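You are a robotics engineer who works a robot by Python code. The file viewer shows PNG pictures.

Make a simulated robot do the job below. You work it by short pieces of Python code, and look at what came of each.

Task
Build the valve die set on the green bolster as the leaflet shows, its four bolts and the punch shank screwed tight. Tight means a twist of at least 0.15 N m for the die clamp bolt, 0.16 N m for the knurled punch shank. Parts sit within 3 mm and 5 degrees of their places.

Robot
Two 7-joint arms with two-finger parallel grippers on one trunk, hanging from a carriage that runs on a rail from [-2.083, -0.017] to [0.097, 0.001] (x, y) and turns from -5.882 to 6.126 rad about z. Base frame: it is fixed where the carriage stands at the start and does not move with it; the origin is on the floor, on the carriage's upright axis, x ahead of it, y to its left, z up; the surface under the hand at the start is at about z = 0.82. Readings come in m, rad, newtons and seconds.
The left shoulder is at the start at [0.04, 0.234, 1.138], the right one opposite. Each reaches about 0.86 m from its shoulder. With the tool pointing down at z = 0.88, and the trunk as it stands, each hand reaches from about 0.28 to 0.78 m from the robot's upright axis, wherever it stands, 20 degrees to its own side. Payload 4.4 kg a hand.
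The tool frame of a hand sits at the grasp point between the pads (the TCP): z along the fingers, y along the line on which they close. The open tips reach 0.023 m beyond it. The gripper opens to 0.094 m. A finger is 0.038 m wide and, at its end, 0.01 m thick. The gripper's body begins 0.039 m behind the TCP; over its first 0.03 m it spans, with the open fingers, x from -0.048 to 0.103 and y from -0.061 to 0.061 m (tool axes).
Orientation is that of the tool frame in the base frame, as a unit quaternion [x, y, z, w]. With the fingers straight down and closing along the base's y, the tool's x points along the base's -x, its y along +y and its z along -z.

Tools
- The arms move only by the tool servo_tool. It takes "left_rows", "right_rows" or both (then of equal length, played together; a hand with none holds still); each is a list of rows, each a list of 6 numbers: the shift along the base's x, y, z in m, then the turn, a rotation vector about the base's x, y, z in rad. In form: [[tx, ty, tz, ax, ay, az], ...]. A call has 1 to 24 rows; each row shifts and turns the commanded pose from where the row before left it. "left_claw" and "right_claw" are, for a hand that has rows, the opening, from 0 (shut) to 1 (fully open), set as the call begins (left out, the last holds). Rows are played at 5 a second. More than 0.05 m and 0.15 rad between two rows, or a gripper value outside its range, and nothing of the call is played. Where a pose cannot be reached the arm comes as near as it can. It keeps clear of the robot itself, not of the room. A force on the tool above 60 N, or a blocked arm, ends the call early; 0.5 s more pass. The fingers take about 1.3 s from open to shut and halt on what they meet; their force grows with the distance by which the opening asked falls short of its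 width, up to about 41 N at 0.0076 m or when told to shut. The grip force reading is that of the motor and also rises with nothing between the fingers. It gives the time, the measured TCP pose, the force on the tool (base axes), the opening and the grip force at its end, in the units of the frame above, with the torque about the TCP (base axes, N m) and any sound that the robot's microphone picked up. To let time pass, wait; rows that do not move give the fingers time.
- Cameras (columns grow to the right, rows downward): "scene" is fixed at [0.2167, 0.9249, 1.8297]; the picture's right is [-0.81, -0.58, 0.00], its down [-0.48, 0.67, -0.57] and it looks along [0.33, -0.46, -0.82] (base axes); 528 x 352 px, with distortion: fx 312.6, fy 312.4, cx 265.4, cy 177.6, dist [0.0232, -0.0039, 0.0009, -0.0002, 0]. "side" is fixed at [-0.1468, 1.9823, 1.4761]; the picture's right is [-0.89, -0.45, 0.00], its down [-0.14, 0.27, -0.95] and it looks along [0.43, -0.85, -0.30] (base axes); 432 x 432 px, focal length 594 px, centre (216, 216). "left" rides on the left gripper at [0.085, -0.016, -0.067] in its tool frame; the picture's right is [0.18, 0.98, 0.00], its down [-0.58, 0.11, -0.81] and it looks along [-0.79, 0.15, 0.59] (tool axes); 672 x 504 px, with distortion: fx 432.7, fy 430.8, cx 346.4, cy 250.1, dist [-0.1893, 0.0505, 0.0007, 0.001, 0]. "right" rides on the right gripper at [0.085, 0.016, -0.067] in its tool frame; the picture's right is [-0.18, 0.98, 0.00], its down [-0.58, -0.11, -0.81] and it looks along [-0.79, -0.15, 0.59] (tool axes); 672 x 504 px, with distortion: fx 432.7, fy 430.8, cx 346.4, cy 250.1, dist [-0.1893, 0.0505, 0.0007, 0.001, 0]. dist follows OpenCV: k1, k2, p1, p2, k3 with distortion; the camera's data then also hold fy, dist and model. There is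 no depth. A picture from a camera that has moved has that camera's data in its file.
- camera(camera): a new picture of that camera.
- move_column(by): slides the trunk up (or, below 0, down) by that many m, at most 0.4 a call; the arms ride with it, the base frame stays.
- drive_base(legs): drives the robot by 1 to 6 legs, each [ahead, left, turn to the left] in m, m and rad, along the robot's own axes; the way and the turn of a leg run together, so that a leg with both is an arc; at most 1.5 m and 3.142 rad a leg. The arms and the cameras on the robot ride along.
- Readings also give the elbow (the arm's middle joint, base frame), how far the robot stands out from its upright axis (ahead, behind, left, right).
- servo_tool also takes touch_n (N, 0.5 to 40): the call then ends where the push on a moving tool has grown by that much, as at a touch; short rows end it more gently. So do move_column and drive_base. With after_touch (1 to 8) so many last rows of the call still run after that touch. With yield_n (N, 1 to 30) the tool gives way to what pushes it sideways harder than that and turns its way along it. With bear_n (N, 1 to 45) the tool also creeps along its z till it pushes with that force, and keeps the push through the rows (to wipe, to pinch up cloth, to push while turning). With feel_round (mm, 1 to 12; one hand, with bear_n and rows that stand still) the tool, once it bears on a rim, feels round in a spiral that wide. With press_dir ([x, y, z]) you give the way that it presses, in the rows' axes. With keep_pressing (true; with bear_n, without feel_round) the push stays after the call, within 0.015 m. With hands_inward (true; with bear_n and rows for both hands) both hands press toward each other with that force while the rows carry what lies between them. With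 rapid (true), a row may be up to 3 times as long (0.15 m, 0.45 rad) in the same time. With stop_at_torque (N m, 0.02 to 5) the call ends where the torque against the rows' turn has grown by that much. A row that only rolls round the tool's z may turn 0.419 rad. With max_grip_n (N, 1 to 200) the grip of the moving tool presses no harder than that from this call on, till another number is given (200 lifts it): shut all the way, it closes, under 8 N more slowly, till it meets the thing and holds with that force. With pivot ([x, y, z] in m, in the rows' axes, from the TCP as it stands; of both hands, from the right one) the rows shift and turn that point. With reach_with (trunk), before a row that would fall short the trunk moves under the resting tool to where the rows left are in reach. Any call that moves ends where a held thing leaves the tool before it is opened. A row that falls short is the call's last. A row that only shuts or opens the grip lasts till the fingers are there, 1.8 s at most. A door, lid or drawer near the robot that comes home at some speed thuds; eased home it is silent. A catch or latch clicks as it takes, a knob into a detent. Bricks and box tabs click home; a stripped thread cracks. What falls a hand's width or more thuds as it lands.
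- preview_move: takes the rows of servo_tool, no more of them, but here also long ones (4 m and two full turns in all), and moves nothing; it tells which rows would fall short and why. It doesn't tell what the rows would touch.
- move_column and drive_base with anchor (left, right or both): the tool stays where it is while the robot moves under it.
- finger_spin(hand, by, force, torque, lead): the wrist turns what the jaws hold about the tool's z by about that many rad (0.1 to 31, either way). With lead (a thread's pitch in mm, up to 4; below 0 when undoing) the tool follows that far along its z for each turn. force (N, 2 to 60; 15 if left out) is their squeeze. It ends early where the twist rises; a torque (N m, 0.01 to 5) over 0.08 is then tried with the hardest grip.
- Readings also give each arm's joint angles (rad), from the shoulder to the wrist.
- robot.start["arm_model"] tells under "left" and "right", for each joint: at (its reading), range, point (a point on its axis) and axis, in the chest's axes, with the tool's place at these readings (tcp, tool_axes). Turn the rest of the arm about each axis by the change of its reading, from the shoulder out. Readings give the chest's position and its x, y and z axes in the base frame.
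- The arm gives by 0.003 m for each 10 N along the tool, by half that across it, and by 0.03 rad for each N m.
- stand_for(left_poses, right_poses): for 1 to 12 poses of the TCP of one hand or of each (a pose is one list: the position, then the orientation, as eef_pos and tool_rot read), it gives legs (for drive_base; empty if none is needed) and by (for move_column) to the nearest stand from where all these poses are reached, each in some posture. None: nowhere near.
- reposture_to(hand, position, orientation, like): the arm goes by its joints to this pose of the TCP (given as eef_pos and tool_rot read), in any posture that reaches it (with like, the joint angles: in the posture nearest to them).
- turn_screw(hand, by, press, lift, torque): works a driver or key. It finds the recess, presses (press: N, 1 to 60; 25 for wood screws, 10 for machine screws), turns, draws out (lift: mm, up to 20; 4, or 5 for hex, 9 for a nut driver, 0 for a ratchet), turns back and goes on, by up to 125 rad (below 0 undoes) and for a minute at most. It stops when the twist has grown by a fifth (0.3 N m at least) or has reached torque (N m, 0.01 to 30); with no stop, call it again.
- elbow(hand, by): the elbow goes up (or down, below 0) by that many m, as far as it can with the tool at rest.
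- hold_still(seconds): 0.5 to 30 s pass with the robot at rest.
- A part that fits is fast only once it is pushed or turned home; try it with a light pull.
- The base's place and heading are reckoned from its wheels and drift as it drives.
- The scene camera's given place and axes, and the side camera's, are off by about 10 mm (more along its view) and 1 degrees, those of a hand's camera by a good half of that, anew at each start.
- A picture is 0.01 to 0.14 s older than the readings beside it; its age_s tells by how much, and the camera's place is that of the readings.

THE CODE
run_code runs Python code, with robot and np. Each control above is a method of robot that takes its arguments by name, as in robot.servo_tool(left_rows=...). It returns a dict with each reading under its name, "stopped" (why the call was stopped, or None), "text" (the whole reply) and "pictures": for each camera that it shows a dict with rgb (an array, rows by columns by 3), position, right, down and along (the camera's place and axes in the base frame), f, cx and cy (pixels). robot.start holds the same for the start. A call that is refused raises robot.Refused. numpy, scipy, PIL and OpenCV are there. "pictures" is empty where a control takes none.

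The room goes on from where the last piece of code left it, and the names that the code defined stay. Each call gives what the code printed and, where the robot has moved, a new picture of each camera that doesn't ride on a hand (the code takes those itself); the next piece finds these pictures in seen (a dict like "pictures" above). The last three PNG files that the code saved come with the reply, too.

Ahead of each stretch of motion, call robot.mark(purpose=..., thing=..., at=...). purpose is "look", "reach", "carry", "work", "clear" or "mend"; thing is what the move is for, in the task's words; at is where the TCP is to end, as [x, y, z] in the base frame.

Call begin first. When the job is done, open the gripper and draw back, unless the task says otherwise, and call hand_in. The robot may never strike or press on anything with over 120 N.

Request:
begin()

```text
The code runs in /workdir/runs/start0.
clock: 0.0
left_eef_pos: [0.4076, 0.2928, 1.0951]
left_tool_rot: [-0.001, 1.0, 0.0, 0.001]
left_contact_force: [0.4, 0.9, 0.2]
left_wrist_torque: [0.02, 0.01, 0.0]
left_grip_width: 0.0942
left_grasp_force: 0.1
left_joint angles: [1.431, 1.052, -1.016, 2.15, 1.758, -1.97, 1.115]
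left_elbow: [0.2516, 0.5473, 1.1253]
right_eef_pos: [0.6274, -0.1211, 1.1678]
right_tool_rot: [0.0, 1.0, 0.001, 0.0]
right_contact_force: [0.4, 0.1, -0.7]
right_wrist_torque: [-0.06, -0.03, -0.03]
right_grip_width: 0.0939
right_grasp_force: 0.0
right_joint angles: [1.796, 0.325, -1.391, 1.11, -1.485, 1.89, -2.323]
right_elbow: [0.3954, -0.3237, 1.2258]
trunk travel left (down, up): [-0.275, 0.495]
robot x, y, heading: [0.0005, 0.0016, 0.0]
stands out: [0.682, 0.094, 0.625, 0.403]
chest position: [-0.0002, 0.0001, 1.1377]
chest axes: [[1.0, 0.0, 0.0], [0.0, 1.0, 0.0], [0.0, 0.0, 1.0]]
at 0 s; pictures: scene, side
```

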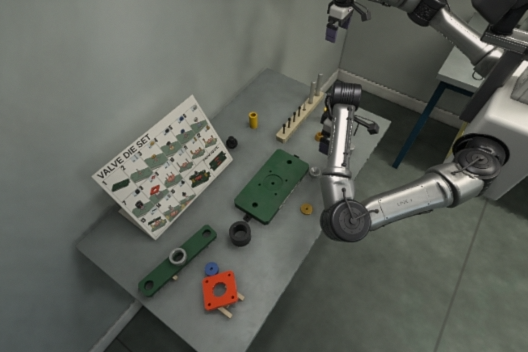

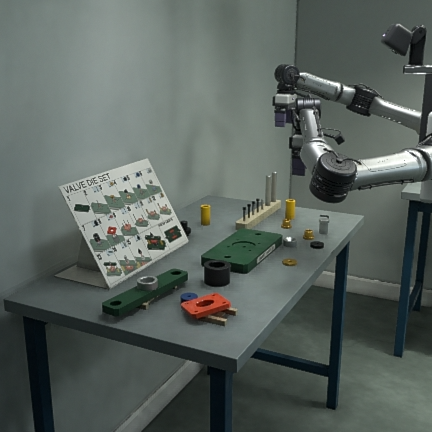

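```python
from PIL import Image
import cv2, json
print(robot.start.keys())
print(robot.start['arm_model'])
for c in ['scene','side','left','right']:
    r=robot.camera(camera=c)
    p=r['pictures'][c]
    print(c,{k:v for k,v in p.items() if k!='rgb'})
    globals()['p_'+c]=p
Image.fromarray(p_left['rgb']).save('left.png')
Image.fromarray(p_right['rgb']).save('right.png')
Image.fromarray(p_scene['rgb']).resize((1584,1056),Image.LANCZOS).save('scene.png')
```

```text
dict_keys(['stopped', 'text', 'clock', 'left_eef_pos', 'left_tool_rot', 'left_contact_force', 'left_wrist_torque', 'left_grip_width', 'left_grasp_force', 'left_joint angles', 'left_elbow', 'right_eef_pos', 'right_tool_rot', 'right_contact_force', 'right_wrist_torque', 'right_grip_width', 'right_grasp_force', 'right_joint angles', 'right_elbow', 'trunk travel left (down, up)', 'robot x, y, heading', 'stands out', 'chest position', 'chest axes', 'pictures', 'arm_model'])
{'left': {'at': [1.43117, 1.05313, -1.01526, 2.15007, 1.7572, -1.97013, 1.11614], 'range': [[-1.15192, 2.96706], [-0.40143, 2.56563], [-2.56563, 2.56563], [0.03491, 2.51327], [-2.86234, 2.86234], [-2.00713, 2.00713], [-3.00197, 3.00197]], 'point': [[0.04, 0.1614, 0.0], [0.04, 0.2344, 0.0], [0.0951, 0.332, -0.0077], [0.2487, 0.5466, -0.0126], [0.3174, 0.476, 0.0332], [0.4071, 0.2928, 0.1193], [0.4071, 0.2928, 0.0643]], 'axis': [[0.0, -1.0, 0.0], [0.1391, 0.0, 0.9903], [-0.49, -0.869, 0.0689], [0.3357, -0.261, -0.9051], [-0.4049, 0.8276, -0.3888], [-0.898, -0.44, -0.0013], [-0.0012, -0.0005, 1.0]], 'slides': [False, False, False, False, False, False, False], 'tcp': [0.4073, 0.2929, -0.0427], 'tool_axes': [[-1.0, -0.0009, -0.0012], [-0.0009, 1.0, 0.0005], [0.0012, 0.0005, -1.0]]}, 'right': {'at': [1.79629, 0.32533, -1.39085, 1.11073, -1.4851, 1.88949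, -2.32286], 'range': [[-1.15192, 2.96706], [-0.40143, 2.56563], [-2.56563, 2.56563], [0.03491, 2.51327], [-2.86234, 2.86234], [-2.00713, 2.00713], [-3.00197, 3.00197]], 'point': [[0.04, -0.1614, 0.0], [0.04, -0.2343, 0.0], [0.1438, -0.2703, 0.0238], [0.3942, -0.3249, 0.087], [0.484, -0.2745, 0.1222], [0.6275, -0.1211, 0.1916], [0.6275, -0.1211, 0.1366]], 'axis': [[0.0, -1.0, 0.0], [0.2236, 0.0, -0.9747], [0.9236, -0.3196, 0.2119], [-0.2758, -0.1696, 0.9461], [0.6487, 0.6935, 0.3134], [-0.7303, 0.6831, 0.0001], [0.0, 0.0001, -1.0]], 'slides': [False, False, False, False, False, False, False], 'tcp': [0.6275, -0.121, 0.0296], 'tool_axes': [[-1.0, 0.0, 0.0], [0.0, 1.0, 0.0001], [0.0, 0.0001, -1.0]]}}
scene {'position': array([0.2167, 0.9249, 1.8297]), 'right': array([-0.8131, -0.5821,  0.    ]), 'down': array([-0.4776,  0.6671, -0.5717]), 'along': array([ 0.3328, -0.4649, -0.8204]), 'f': 312.6, 'cx': 265.4, 'cy': 177.6, 'fy': 312.4, 'dist': array([ 0.0232, -0.0039,  0.0009, -0.0002,  0.    ]), 'model': 'radial', 'age_s': 0.082}
side {'position': array([-0.1468,  1.9823,  1.4761]), 'right': array([-0.8922, -0.4516,  0.    ]), 'down': array([-0.1363,  0.2692, -0.9534]), 'along': array([ 0.4306, -0.8506, -0.3017]), 'f': 593.5, 'cx': 216.0, 'cy': 216.0, 'age_s': 0.108}
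left {'position': array([0.323 , 0.2768, 1.1609]), 'right': array([-1.846e-01,  9.828e-01, -6.000e-04]), 'down': array([0.579 , 0.1092, 0.808 ]), 'along': array([ 0.7941,  0.1488, -0.5893]), 'f': 432.7, 'cx': 346.4, 'cy': 250.1, 'fy': 430.8, 'dist': array([-0.1893,  0.0505,  0.0007,  0.001 ,  0.    ]), 'model': 'radial', 'age_s': 0.045}
right {'position': array([ 0.5432, -0.1055,  1.2343]), 'right': array([0.1826, 0.9832, 0.0017]), 'down': array([ 0.5804, -0.1092,  0.807 ]), 'along': array([ 0.7935, -0.1464, -0.5906]), 'f': 432.7, 'cx': 346.4, 'cy': 250.1, 'fy': 430.8, 'dist': array([-0.1893,  0.0505,  0.0007,  0.001 ,  0.    ]), 'model': 'radial', 'age_s': 0.04}
at 0 s; pictures: left.png, right.png, scene.png
```

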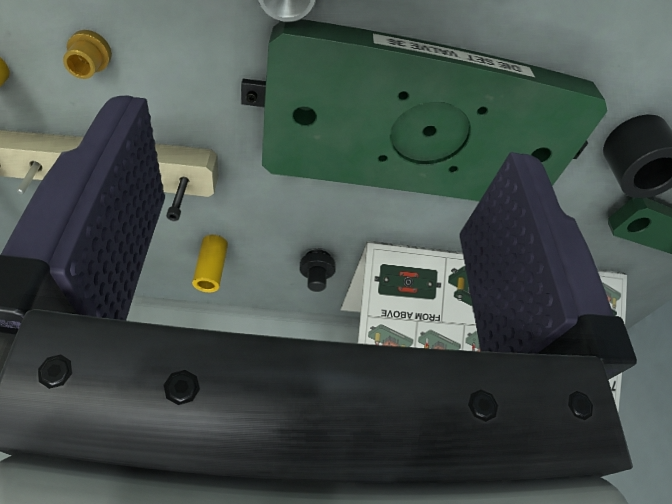

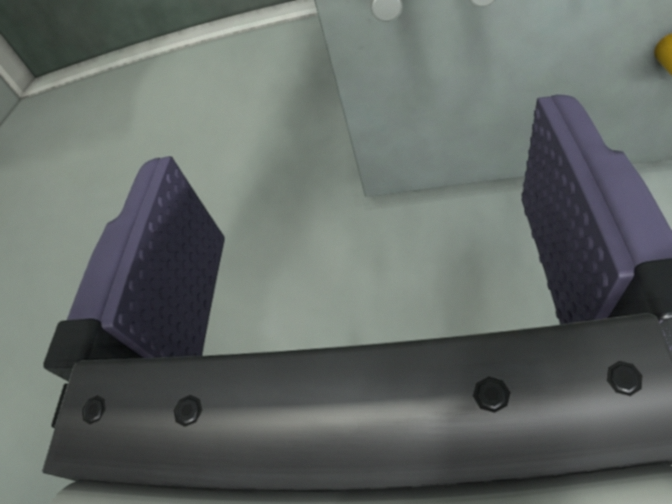

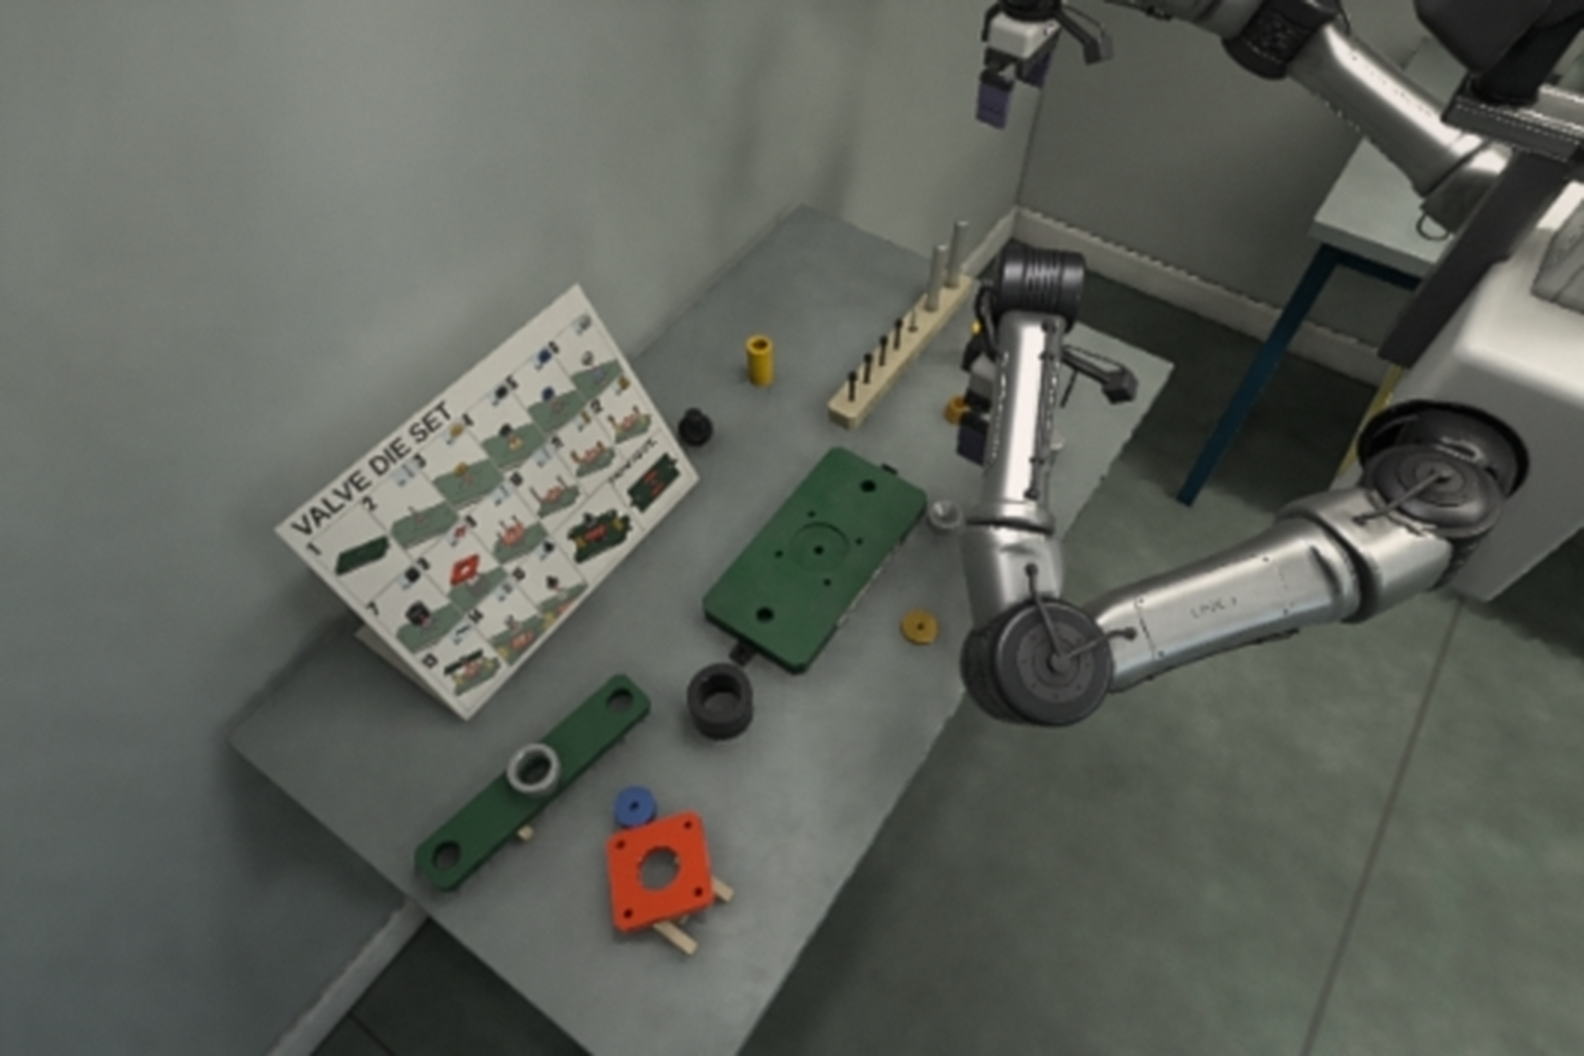

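```python
from scipy.spatial.transform import Rotation as Rot
from scipy.optimize import least_squares
np.set_printoptions(precision=4,suppress=True,linewidth=150)
def Kof(p): return np.array([[p['f'],0,p['cx']],[0,p.get('fy',p['f']),p['cy']],[0,0,1.]])
def Dof(p): return np.array(p.get('dist',np.zeros(5)),float)
def Rof(p): return np.array([p['right'],p['down'],p['along']]).T
def ray(p,uv):
    u=cv2.undistortPointsIter(np.array([[uv]],float),Kof(p),Dof(p),None,None,(3,100,1e-10))[0,0]
    d=Rof(p)@np.array([u[0],u[1],1]); return d/np.linalg.norm(d)
def bp(p,uv,z):
    d=ray(p,uv); o=np.array(p['position']); return o+d*(z-o[2])/d[2]
def proj(p,X):
    X=np.atleast_2d(np.array(X,float)); c=(X-p['position'])@Rof(p)
    uv,_=cv2.projectPoints(c.reshape(-1,1,3),np.zeros(3),np.zeros(3),Kof(p),Dof(p)); return uv.reshape(-1,2)
def tri(obs):
    A=np.zeros((3,3));b=np.zeros(3)
    for p,uv in obs:
        d=ray(p,uv);M=np.eye(3)-np.outer(d,d);A+=M;b+=M@p['position']
    X=np.linalg.solve(A,b)
    return X,[np.round(proj(p,X)[0]-uv,1) for p,uv in obs]
def crop(p,box,s,name,rot=False):
    im=Image.fromarray(p['rgb']).crop(box); im=im.resize((int(im.width*s),int(im.height*s)),Image.BICUBIC)
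    if rot: im=im.rotate(180)
    im.save(name)
crop(p_side,(0,130,380,380),4,'side.png')
crop(p_scene,(85,85,245,245),7,'scene.png')
for n,a,b in [('TL',(92,176),(59,186)),('TR',(192.5,95),(148,158.5)),('BL',(155.5,239),(109,288)),('BR',(233,160),(188,242))]:
    print(n,tri([(p_scene,a),(p_side,b)]))
for n,a in dict(bolster=(273,183),h1=(289,162),h2=(255,204.5),ring=(240,229),plate=(219,289),top=(178,256),blue=(211,268),gold=(306,209),silver=(315,171),yel=(253,115),shank=(232,142),b1=(284,126),pil=(320,75),tableL=(77,247),tableFar=(267,69),tableR=(391,121)).items():
    print(n,bp(p_scene,a,0.82),bp(p_scene,a,0.85))
```

```text
TL (array([0.939 , 0.7864, 1.0708]), [array([1.4, 0.5]), array([-1.3, -0.8])])
TR (array([0.9459, 0.3464, 1.0643]), [array([2.5, 1.1]), array([-2.6, -1.3])])
BL (array([0.7957, 0.7789, 0.7946]), [array([0.8, 0.2]), array([-1. , -0.4])])
BR (array([0.7984, 0.338 , 0.786 ]), [array([1.3, 0.4]), array([-1.7, -0.5])])
bolster [0.5873 0.3563 0.82  ] [0.5763 0.3732 0.85  ]
h1 [0.5932 0.2336 0.82  ] [0.582  0.2541 0.85  ]
h2 [0.5868 0.4742 0.82  ] [0.5758 0.4876 0.85  ]
ring [0.5704 0.5847 0.82  ] [0.5599 0.5948 0.85  ]
plate [0.4963 0.7848 0.82  ] [0.488  0.7889 0.85  ]
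top [0.6778 0.7823 0.82  ] [0.6641 0.7865 0.85  ]
blue [0.5612 0.7491 0.82  ] [0.5509 0.7543 0.85  ]
gold [0.423  0.3803 0.82  ] [0.4168 0.3965 0.85  ]
silver [0.4839 0.2112 0.82  ] [0.476  0.2324 0.85  ]
yel [0.8757 0.1018 0.82  ] [0.8561 0.1262 0.85  ]
shank [0.8505 0.2849 0.82  ] [0.8316 0.3039 0.85  ]
b1 [0.722 0.077 0.82 ] [0.707  0.1021 0.85  ]
pil [ 0.7712 -0.3272  0.82  ] [ 0.7547 -0.29    0.85  ]
tableL [0.978  0.9561 0.82  ] [0.9554 0.9551 0.85  ]
tableFar [ 1.0192 -0.2104  0.82  ] [ 0.9953 -0.1766  0.85  ]
tableR [ 0.3485 -0.2274  0.82  ] [ 0.3446 -0.1932  0.85  ]
at 0 s; pictures: side.png, scene.png
```

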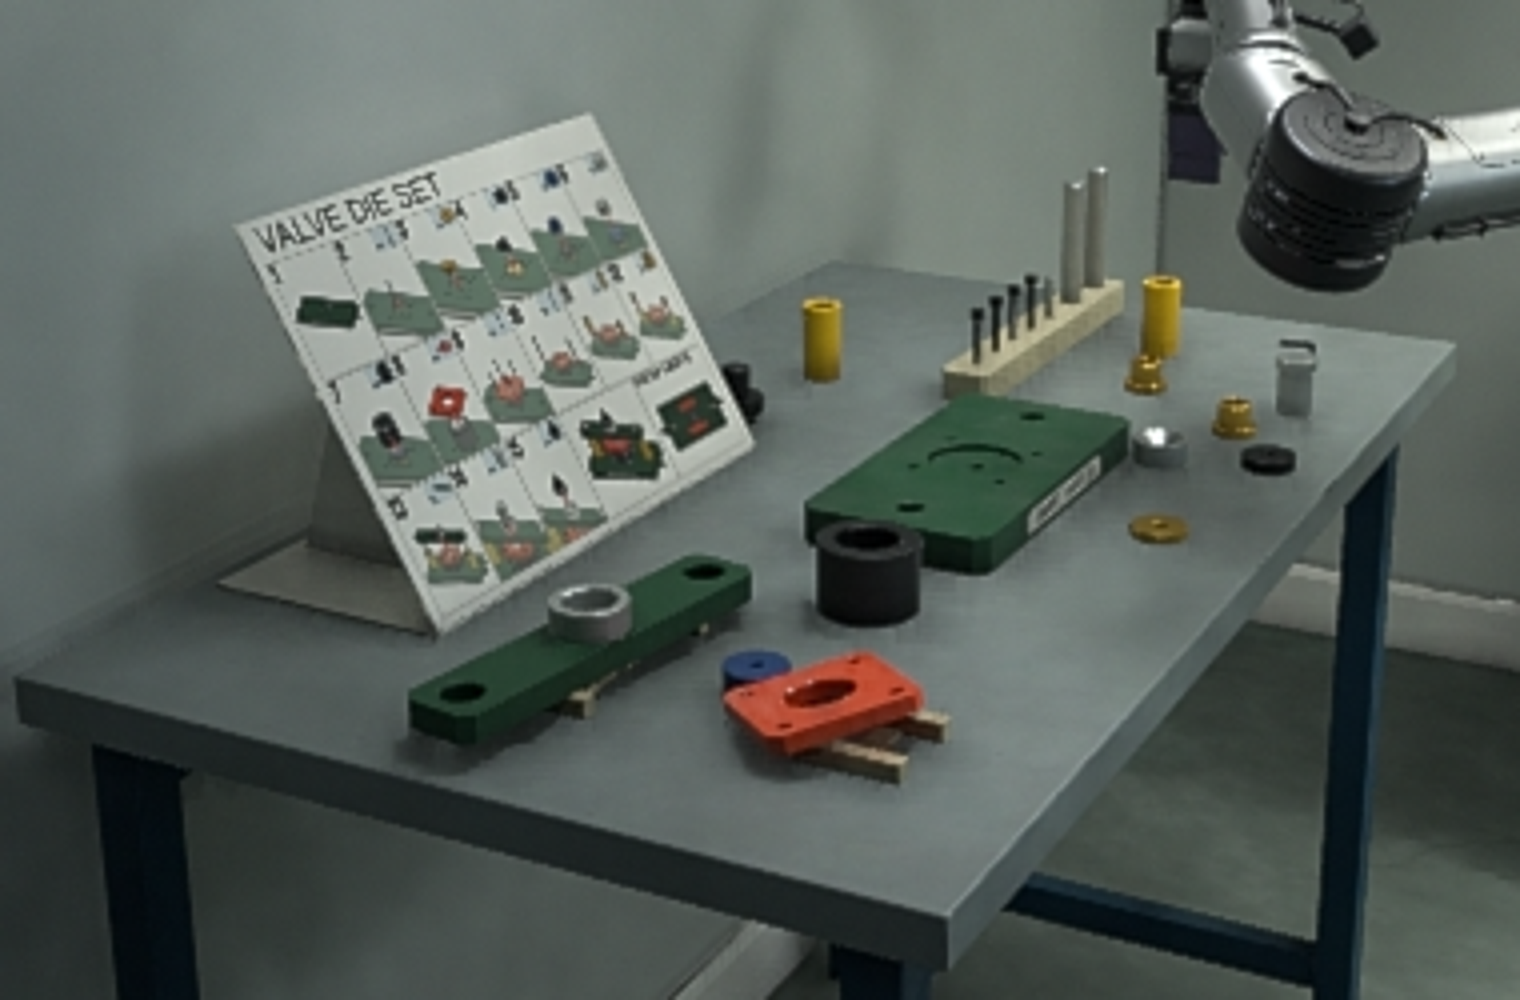

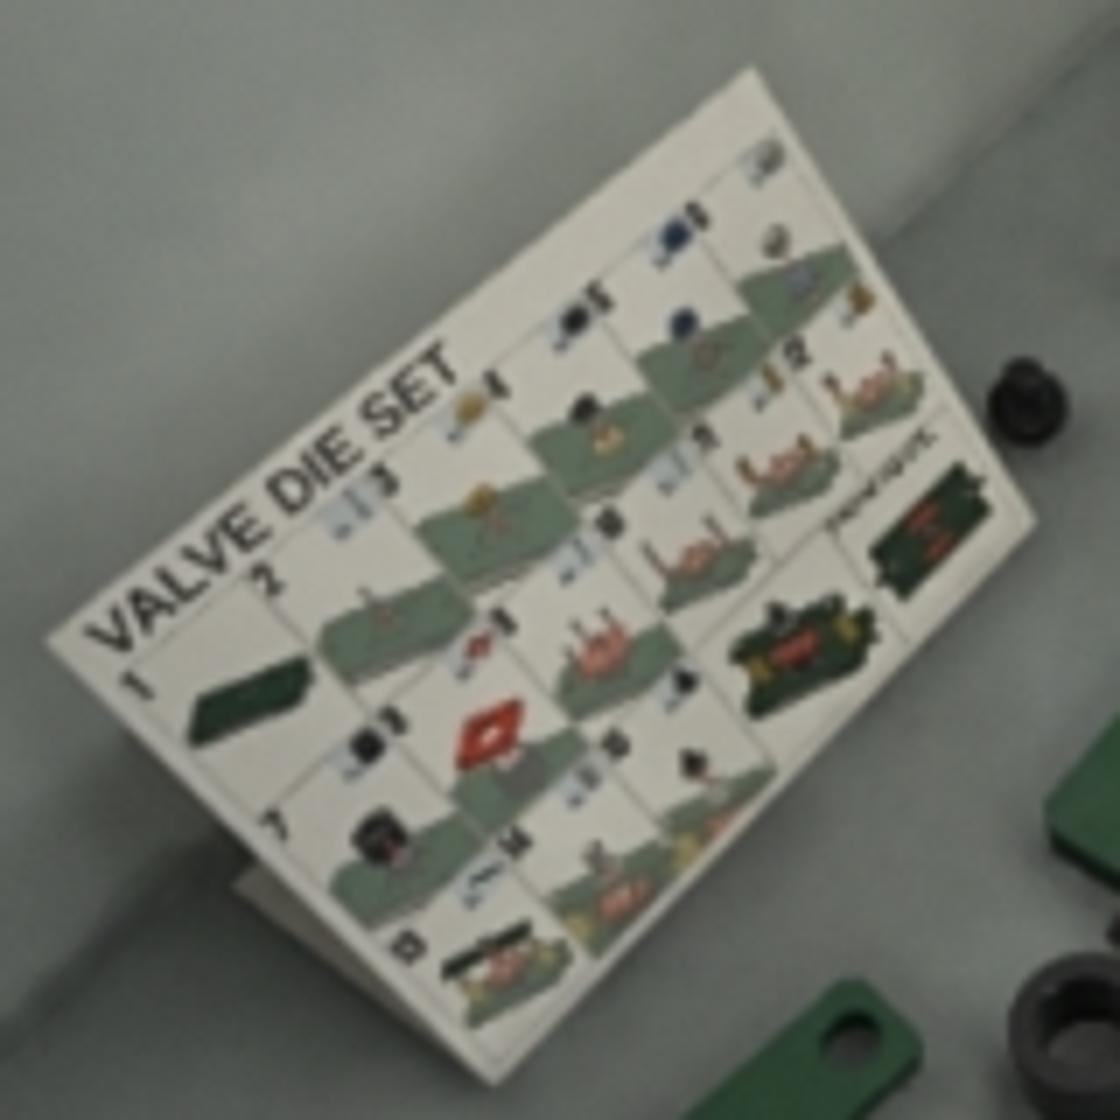

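```python
import pickle,os
S=dict(robot.start)
def upd(r):
    global S
    for k,v in r.items():
        if k not in('pictures',): S[k]=v
    return r
def pos(h): return np.array(S[h+'_eef_pos'],float)
def rot(h): return Rot.from_quat(S[h+'_tool_rot'])
R0=Rot.from_matrix(np.diag([-1.,1,-1]))
def ori(yaw=0,pitch=0,roll=0):
    # yaw about z (deg); pitch>0: fingers point ahead
    return Rot.from_euler('z',yaw,degrees=True)*Rot.from_euler('y',-pitch,degrees=True)*Rot.from_euler('x',roll,degrees=True)*R0
CAM={}
for h,p in(('left',p_left),('right',p_right)):
    Rm=rot(h).as_matrix()
    U,_,Vt=np.linalg.svd(Rm.T@Rof(p))
    CAM[h]=(Rm.T@(p['position']-pos(h)),U@Vt)
    print(h,CAM[h])
def fake(h,P,R):
    t,Rc=CAM[h];Rm=R.as_matrix();W=Rm@Rc
    q=dict(p_left);q.update(position=np.array(P)+Rm@t,right=W[:,0],down=W[:,1],along=W[:,2]);return q
PICS=[]
def snap(h,name=None,rot180=False,s=1):
    r=robot.camera(camera=h);p=dict(r['pictures'][h]);upd(r)
    p['cam']=h;p['id']=len(PICS)
    if h in('left','right'): p['P']=pos(h);p['Q']=np.array(S[h+'_tool_rot']);p['w']=S[h+'_grip_width']
    PICS.append(p)
    if name: crop(p,(0,0,p['rgb'].shape[1],p['rgb'].shape[0]),s,name,rot180)
    print('pic',p['id'],h)
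    return p
r=robot.camera(camera='left');print(r.keys());print(r['text'])
L=np.array([[0.939,0.786,1.07],[0.944,0.346,1.066],[0.796,0.779,0.794],[0.798,0.338,0.787]])
for P,R in [((0.70,0.44,1.07),ori(-10,22)),((0.70,0.66,1.07),ori(-10,22))]:
    q=fake('left',P,R);print(q['position'],proj(q,L),proj(q,[(L[0]+L[1])/2,(L[2]+L[3])/2]))
    d=np.r_[np.array(P)-pos('left'),(R*rot('left').inv()).as_rotvec()]
    print(robot.preview_move(left_rows=[d.tolist()])['text'])
```

```text
left (array([ 0.0845, -0.0158, -0.066 ]), array([[ 0.1826, -0.5809, -0.7932],
       [ 0.9832,  0.1081,  0.1472],
       [ 0.0002, -0.8068,  0.5908]]))
right (array([ 0.0842,  0.0157, -0.0665]), array([[-0.1826, -0.5804, -0.7936],
       [ 0.9832, -0.1076, -0.1476],
       [ 0.0003, -0.8072,  0.5903]]))
dict_keys(['stopped', 'text', 'taken', 'pictures'])
taken
[0.5958 0.4423 1.0995] [[731.0244 339.135 ]
 [233.3804 309.7573]
 [846.0127 -58.062 ]
 [236.2419 -96.4694]] [[503.1432 329.54  ]
 [536.319  -78.0342]]
every row is in reach
[0.5958 0.6623 1.0995] [[504.2039 331.7835]
 [  9.5705 287.5274]
 [538.0847 -76.1352]
 [-33.8541 -92.0176]] [[232.3009 311.8321]
 [235.7278 -94.8735]]
left hand would fall short: row 1 (row 1: the arm is stretched; short by 0.051 m and 0.035 rad; no clear posture reaches the last pose from here; with reach_with the robot looks for a place from which the rows are in reach)
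at 0 s; pictures: scene, side
```

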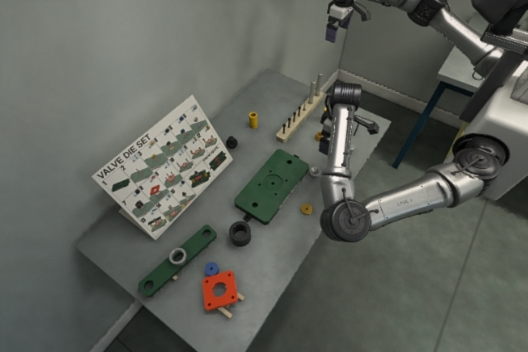

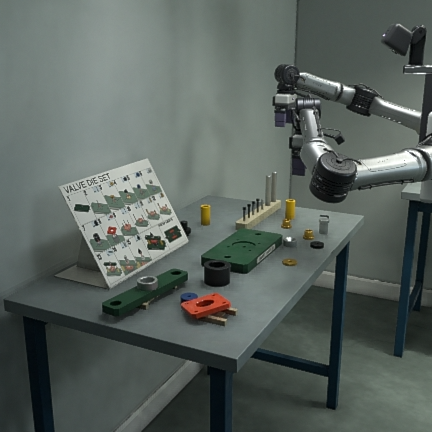

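```python
from scipy.spatial.transform import Slerp
def rows_for(h,way,v=0.045,w=0.135,ease=True,start=None,blend=0.03):
    """way: list of (pos,Rot). one flowing path, corners rounded"""
    P=[pos(h) if start is None else np.array(start[0],float)]+[np.array(a,float) for a,b in way]
    Rs=[rot(h) if start is None else start[1]]
    for a,b in way: Rs.append(Rs[-1] if b is None else b)
    # dense polyline
    cost=[max(np.linalg.norm(P[i+1]-P[i])/v,(Rs[i+1]*Rs[i].inv()).magnitude()/w,1e-4) for i in range(len(P)-1)]
    T=np.r_[0,np.cumsum(cost)]
    sl=Slerp(T,Rot.concatenate(Rs))
    P=np.array(P)
    def at(t):
        t=min(max(t,0),T[-1]); return np.array([np.interp(t,T,P[:,k]) for k in range(3)]),sl(t)
    tot=T[-1]
    if ease and tot>2.0:
        n=int(np.ceil(tot-1.0+1e-9)); wts=np.r_[0.6,np.ones(max(n,0)),0.4]
        wts=wts*tot/wts.sum()
    else:
        n=max(1,int(np.ceil(tot-1e-9))); wts=np.ones(n)*tot/n
    ts=np.r_[0,np.cumsum(wts)]
    out=[];p0,r0=at(0)
    for t in ts[1:]:
        p1,r1=at(t); out.append(np.r_[p1-p0,(r1*r0.inv()).as_rotvec()].tolist());p0,r0=p1,r1
    return out
def show(h,r=None):
    e=(rot(h)*R0.inv()).as_euler('ZYX',degrees=True)
    print(h,'t',S['clock'],'pos',pos(h),'yaw/-pitch/roll',np.round(e,2),'F',S[h+'_contact_force'],'T',S[h+'_wrist_torque'],'w',S[h+'_grip_width'],'g',S[h+'_grasp_force'],'| stop:',S.get('stopped'))
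KNOWN=('clock','left_','right_','trunk travel','robot x','stands out','chest ')
def extra(r):
    for l in r['text'].split('\n'):
        if l.strip() and not l.startswith(KNOWN): print('   >',l)
def servo(h,rows,claw=None,quiet=False,**kw):
    for i in range(0,len(rows),24):
        a={h+'_rows':rows[i:i+24]}
        if claw is not None and i==0: a[h+'_claw']=float(claw)
        r=upd(robot.servo_tool(**a,**kw)); extra(r)
        if r['stopped']: break
    if not quiet: show(h)
    return r
def go(h,way,claw=None,v=0.045,w=0.135,**kw):
    return servo(h,rows_for(h,way,v,w),claw,**kw)
def prev(h,way):
    p,r=pos(h),rot(h);rows=[]
    for a,b in way:
        b=r if b is None else b
        rows.append(np.r_[np.array(a)-p,(b*r.inv()).as_rotvec()].tolist());p,r=np.array(a),b
    print(robot.preview_move(**{h+'_rows':rows})['text'])
def mark(purpose,thing,at): robot.mark(purpose=purpose,thing=thing,at=[round(float(x),4) for x in at])
for P,R in [((0.67,0.47,1.08),ori(-12,15)),((0.65,0.63,1.08),ori(-2,15))]:
    q=fake('left',P,R);print(q['position'],proj(q,L),proj(q,[(L[0]+L[1])/2,(L[2]+L[3])/2]))
    prev('left',[(P,R)])
```

```text
[0.5702 0.475  1.1219] [[697.9458 355.1134]
 [217.7181 341.1336]
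 [718.5195  10.202 ]
 [215.8345 -15.7499]] [[469.4845 353.9498]
 [474.1184 -14.8723]]
every row is in reach
[0.5508 0.6176 1.1219] [[467.2409 362.1407]
 [  2.0666 316.4834]
 [500.4299  29.6589]
 [ 14.6436 -29.3948]] [[229.2301 344.4758]
 [256.3143 -11.4626]]
every row is in reach
at 0 s; pictures: scene, side
```

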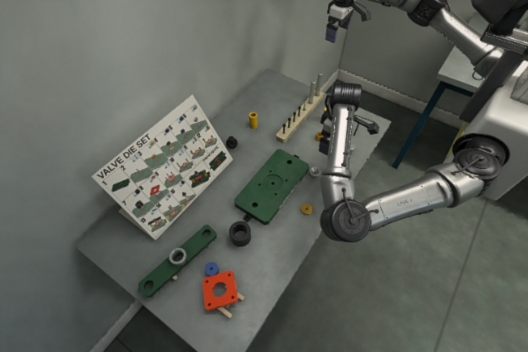

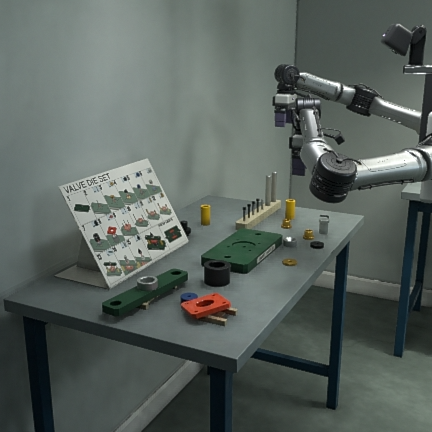

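```python
p_left['P']=pos('left');p_left['Q']=np.array(S['left_tool_rot']);p_left['cam']='left';p_left['id']=0;p_left['w']=0.094;PICS.append(p_left)
P=(0.65,0.63,1.08);R=ori(-4,13)
mark('look','leaflet',P)
r=go('left',[(P,R)])
print(r['text']); print(r['pictures'].keys())
p=snap('left','left.png',True,2)
```

```text
> left joints allow a turn about the tool's z of: [2.443, -3.491]
left t 3.2 pos [0.6481 0.6289 1.0794] yaw/-pitch/roll [ -4.14 -12.87  -0.11] F [0.0, -0.7, 0.1] T [0.0, 0.02, -0.01] w 0.0942 g 0.1 | stop: None
clock: 3.2
left_eef_pos: [0.6481, 0.6289, 1.0794]
left_tool_rot: [0.036, 0.993, -0.005, 0.112]
left_contact_force: [0.0, -0.7, 0.1]
left_wrist_torque: [0.0, 0.02, -0.01]
left_grip_width: 0.0942
left_grasp_force: 0.1
left_joint angles: [1.693, 0.682, -1.215, 0.183, 1.285, -1.555, -0.579]
left_elbow: [0.3435, 0.4497, 1.1959]
right_eef_pos: [0.6273, -0.1216, 1.1674]
right_tool_rot: [0.0, 1.0, 0.001, 0.0]
right_contact_force: [0.6, -0.8, -0.1]
right_wrist_torque: [0.03, -0.01, -0.02]
right_grip_width: 0.0939
right_grasp_force: 0.1
right_joint angles: [1.772, 0.33, -1.368, 1.126, -1.51, 1.892, -2.316]
right_elbow: [0.3948, -0.3261, 1.2235]
left joints allow a turn about the tool's z of: [2.443, -3.491]
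trunk travel left (down, up): [-0.275, 0.495]
robot x, y, heading: [0.0005, 0.0016, 0.0]
stands out: [0.685, 0.094, 0.692, 0.405]
chest position: [0.0011, 0.0006, 1.1457]
chest axes: [[1.0, -0.0001, -0.0001], [0.0001, 1.0, -0.0002], [0.0001, 0.0002, 1.0]]
dict_keys([])
pic 1 left
at 3 s; pictures: scene, side, left.png
```

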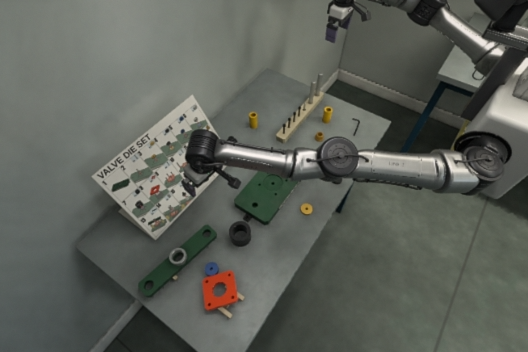

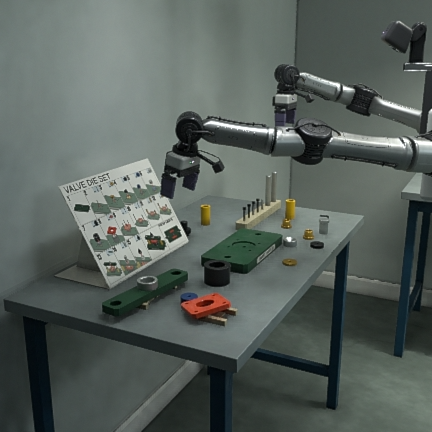

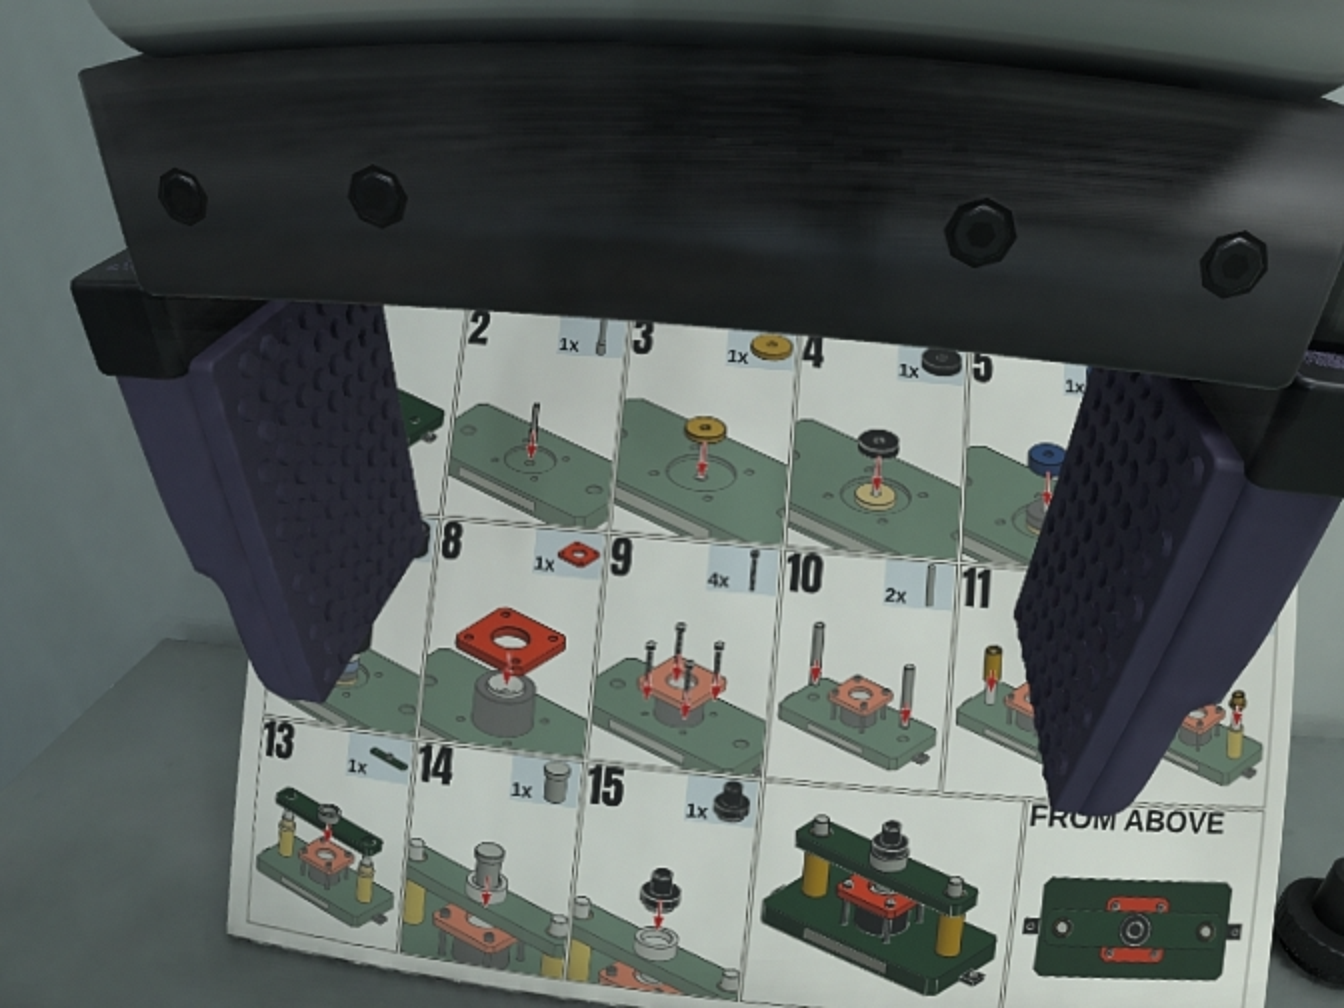

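```python
p=PICS[1]
crop(p,(190,130,480,350),5,'a.png',True)
crop(p,(40,0,300,120),6,'b.png',True)
crop(p,(280,0,560,200),5,'c.png',True)
```

```text
at 3 s; pictures: a.png, b.png, c.png
```

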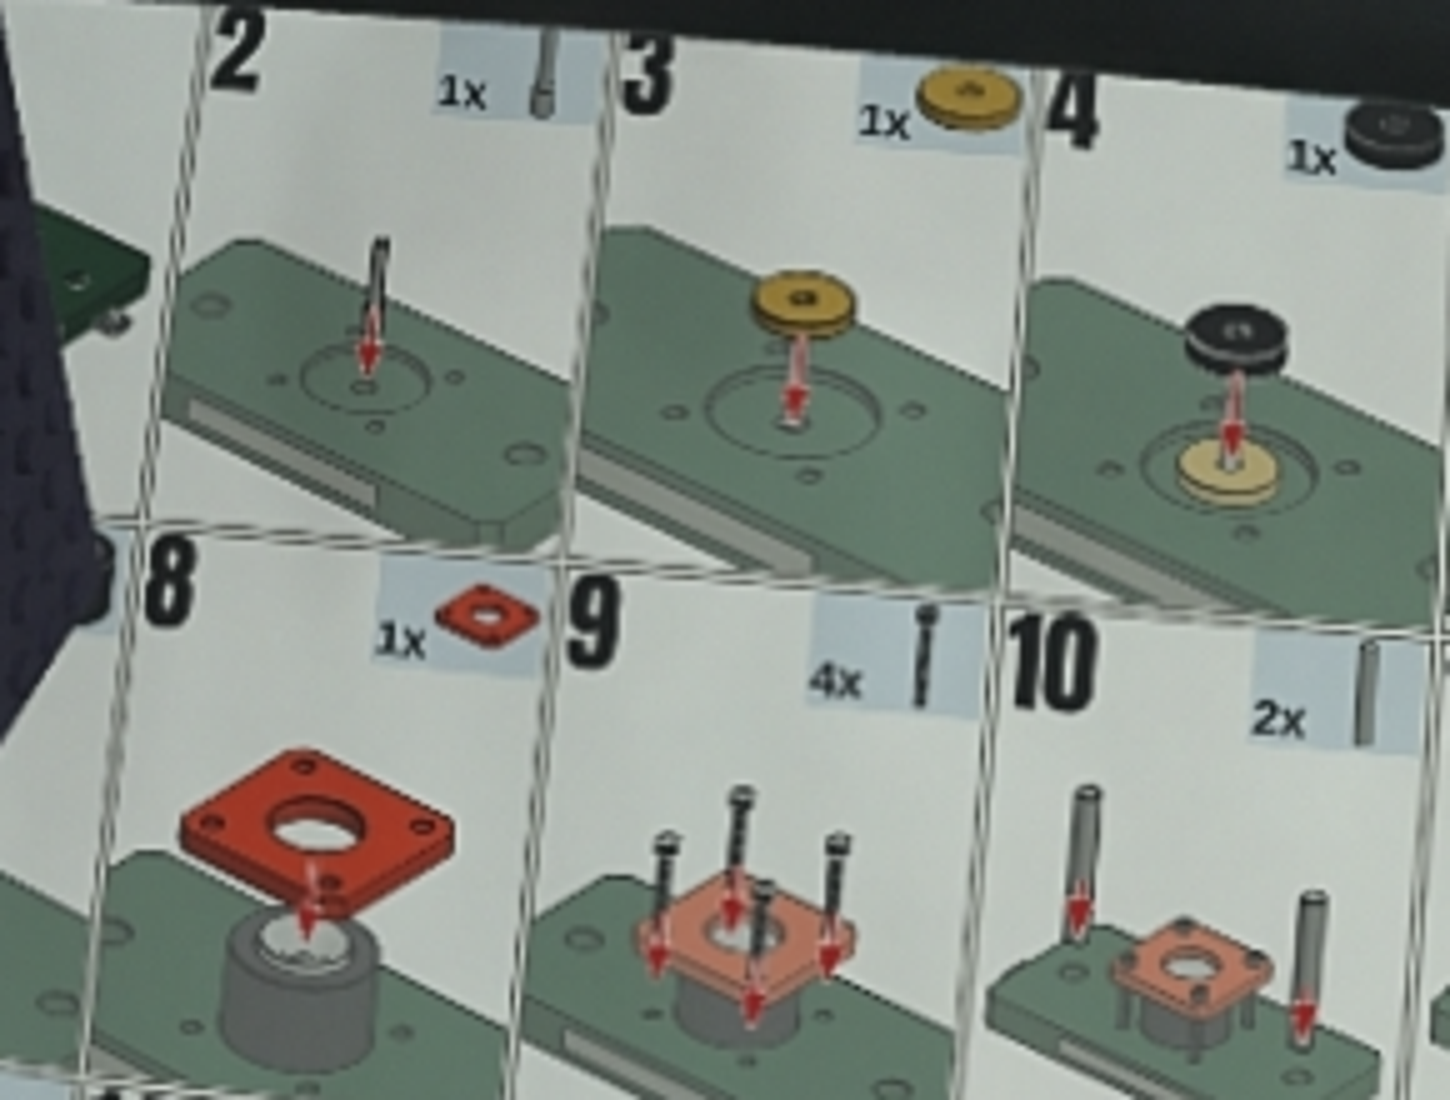

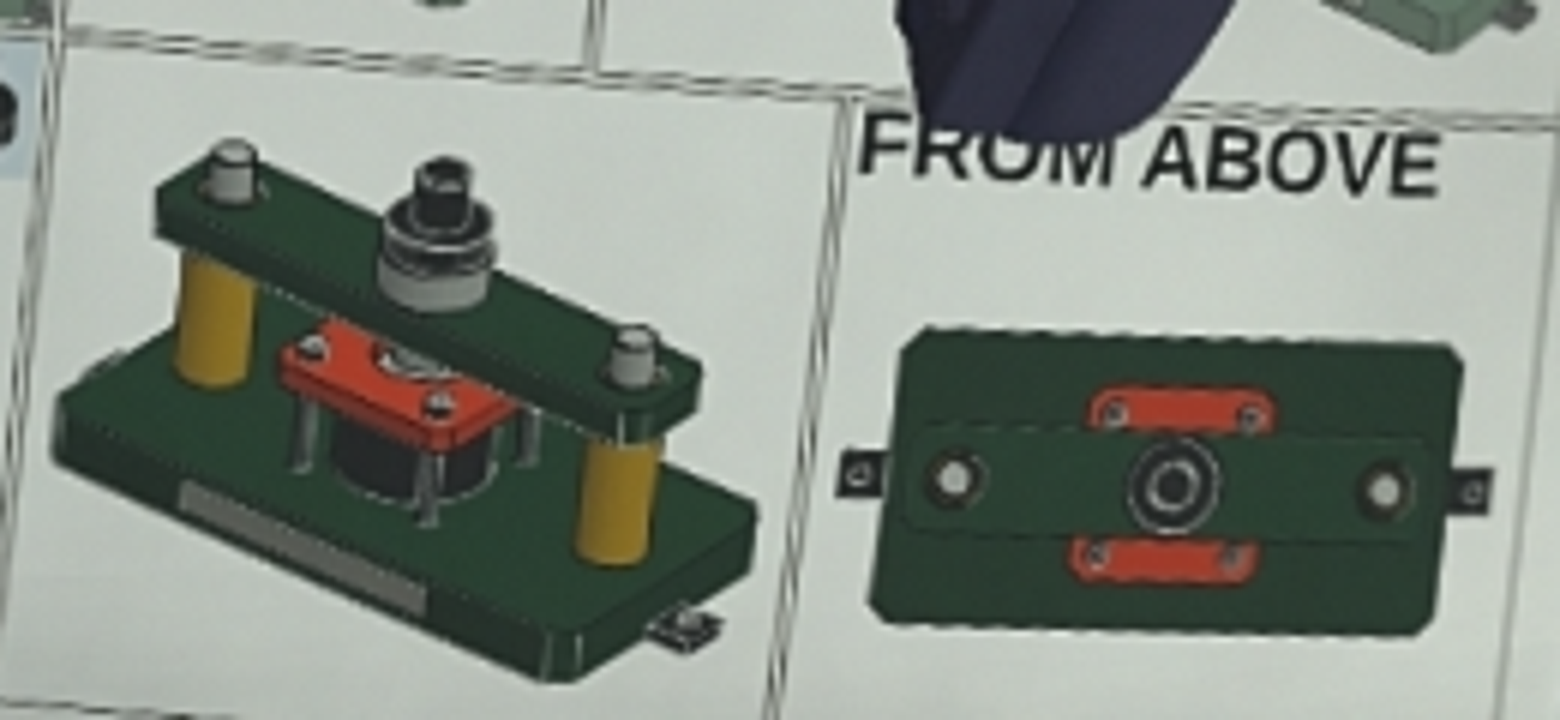

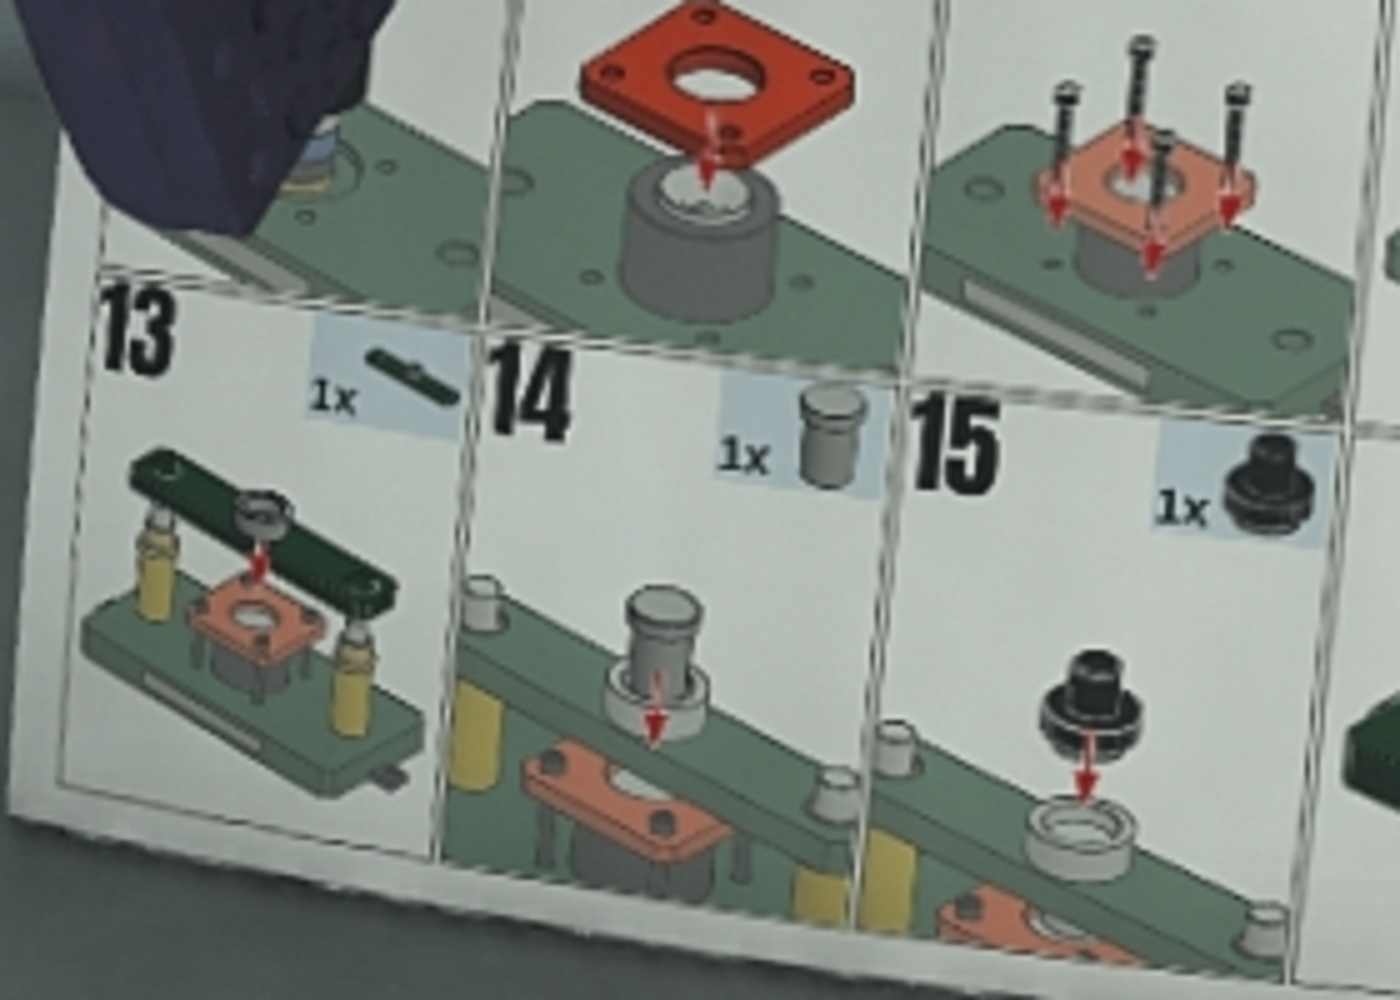

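```python
P=(0.69,0.47,1.08);R=ori(-18,22)
q=fake('left',P,R);print(proj(q,L))
mark('look','leaflet',P)
r=go('left',[(P,R)])
p=snap('left','left.png',True,2)
crop(p,(170,60,480,320),5,'a.png',True)
```

```text
[[ 768.13    324.6486]
 [ 249.2507  302.3848]
 [ 923.897  -157.2559]
 [ 229.3173  -72.5646]]
   > left joints allow a turn about the tool's z of: [2.793, -3.142]
left t 4.7 pos [0.6901 0.4694 1.0775] yaw/-pitch/roll [-17.92 -21.94  -0.04] F [0.3, -0.2, -0.4] T [0.02, 0.0, 0.04] w 0.0942 g 0.1 | stop: None
pic 2 left
at 5 s; pictures: scene, side, left.png, a.png
```

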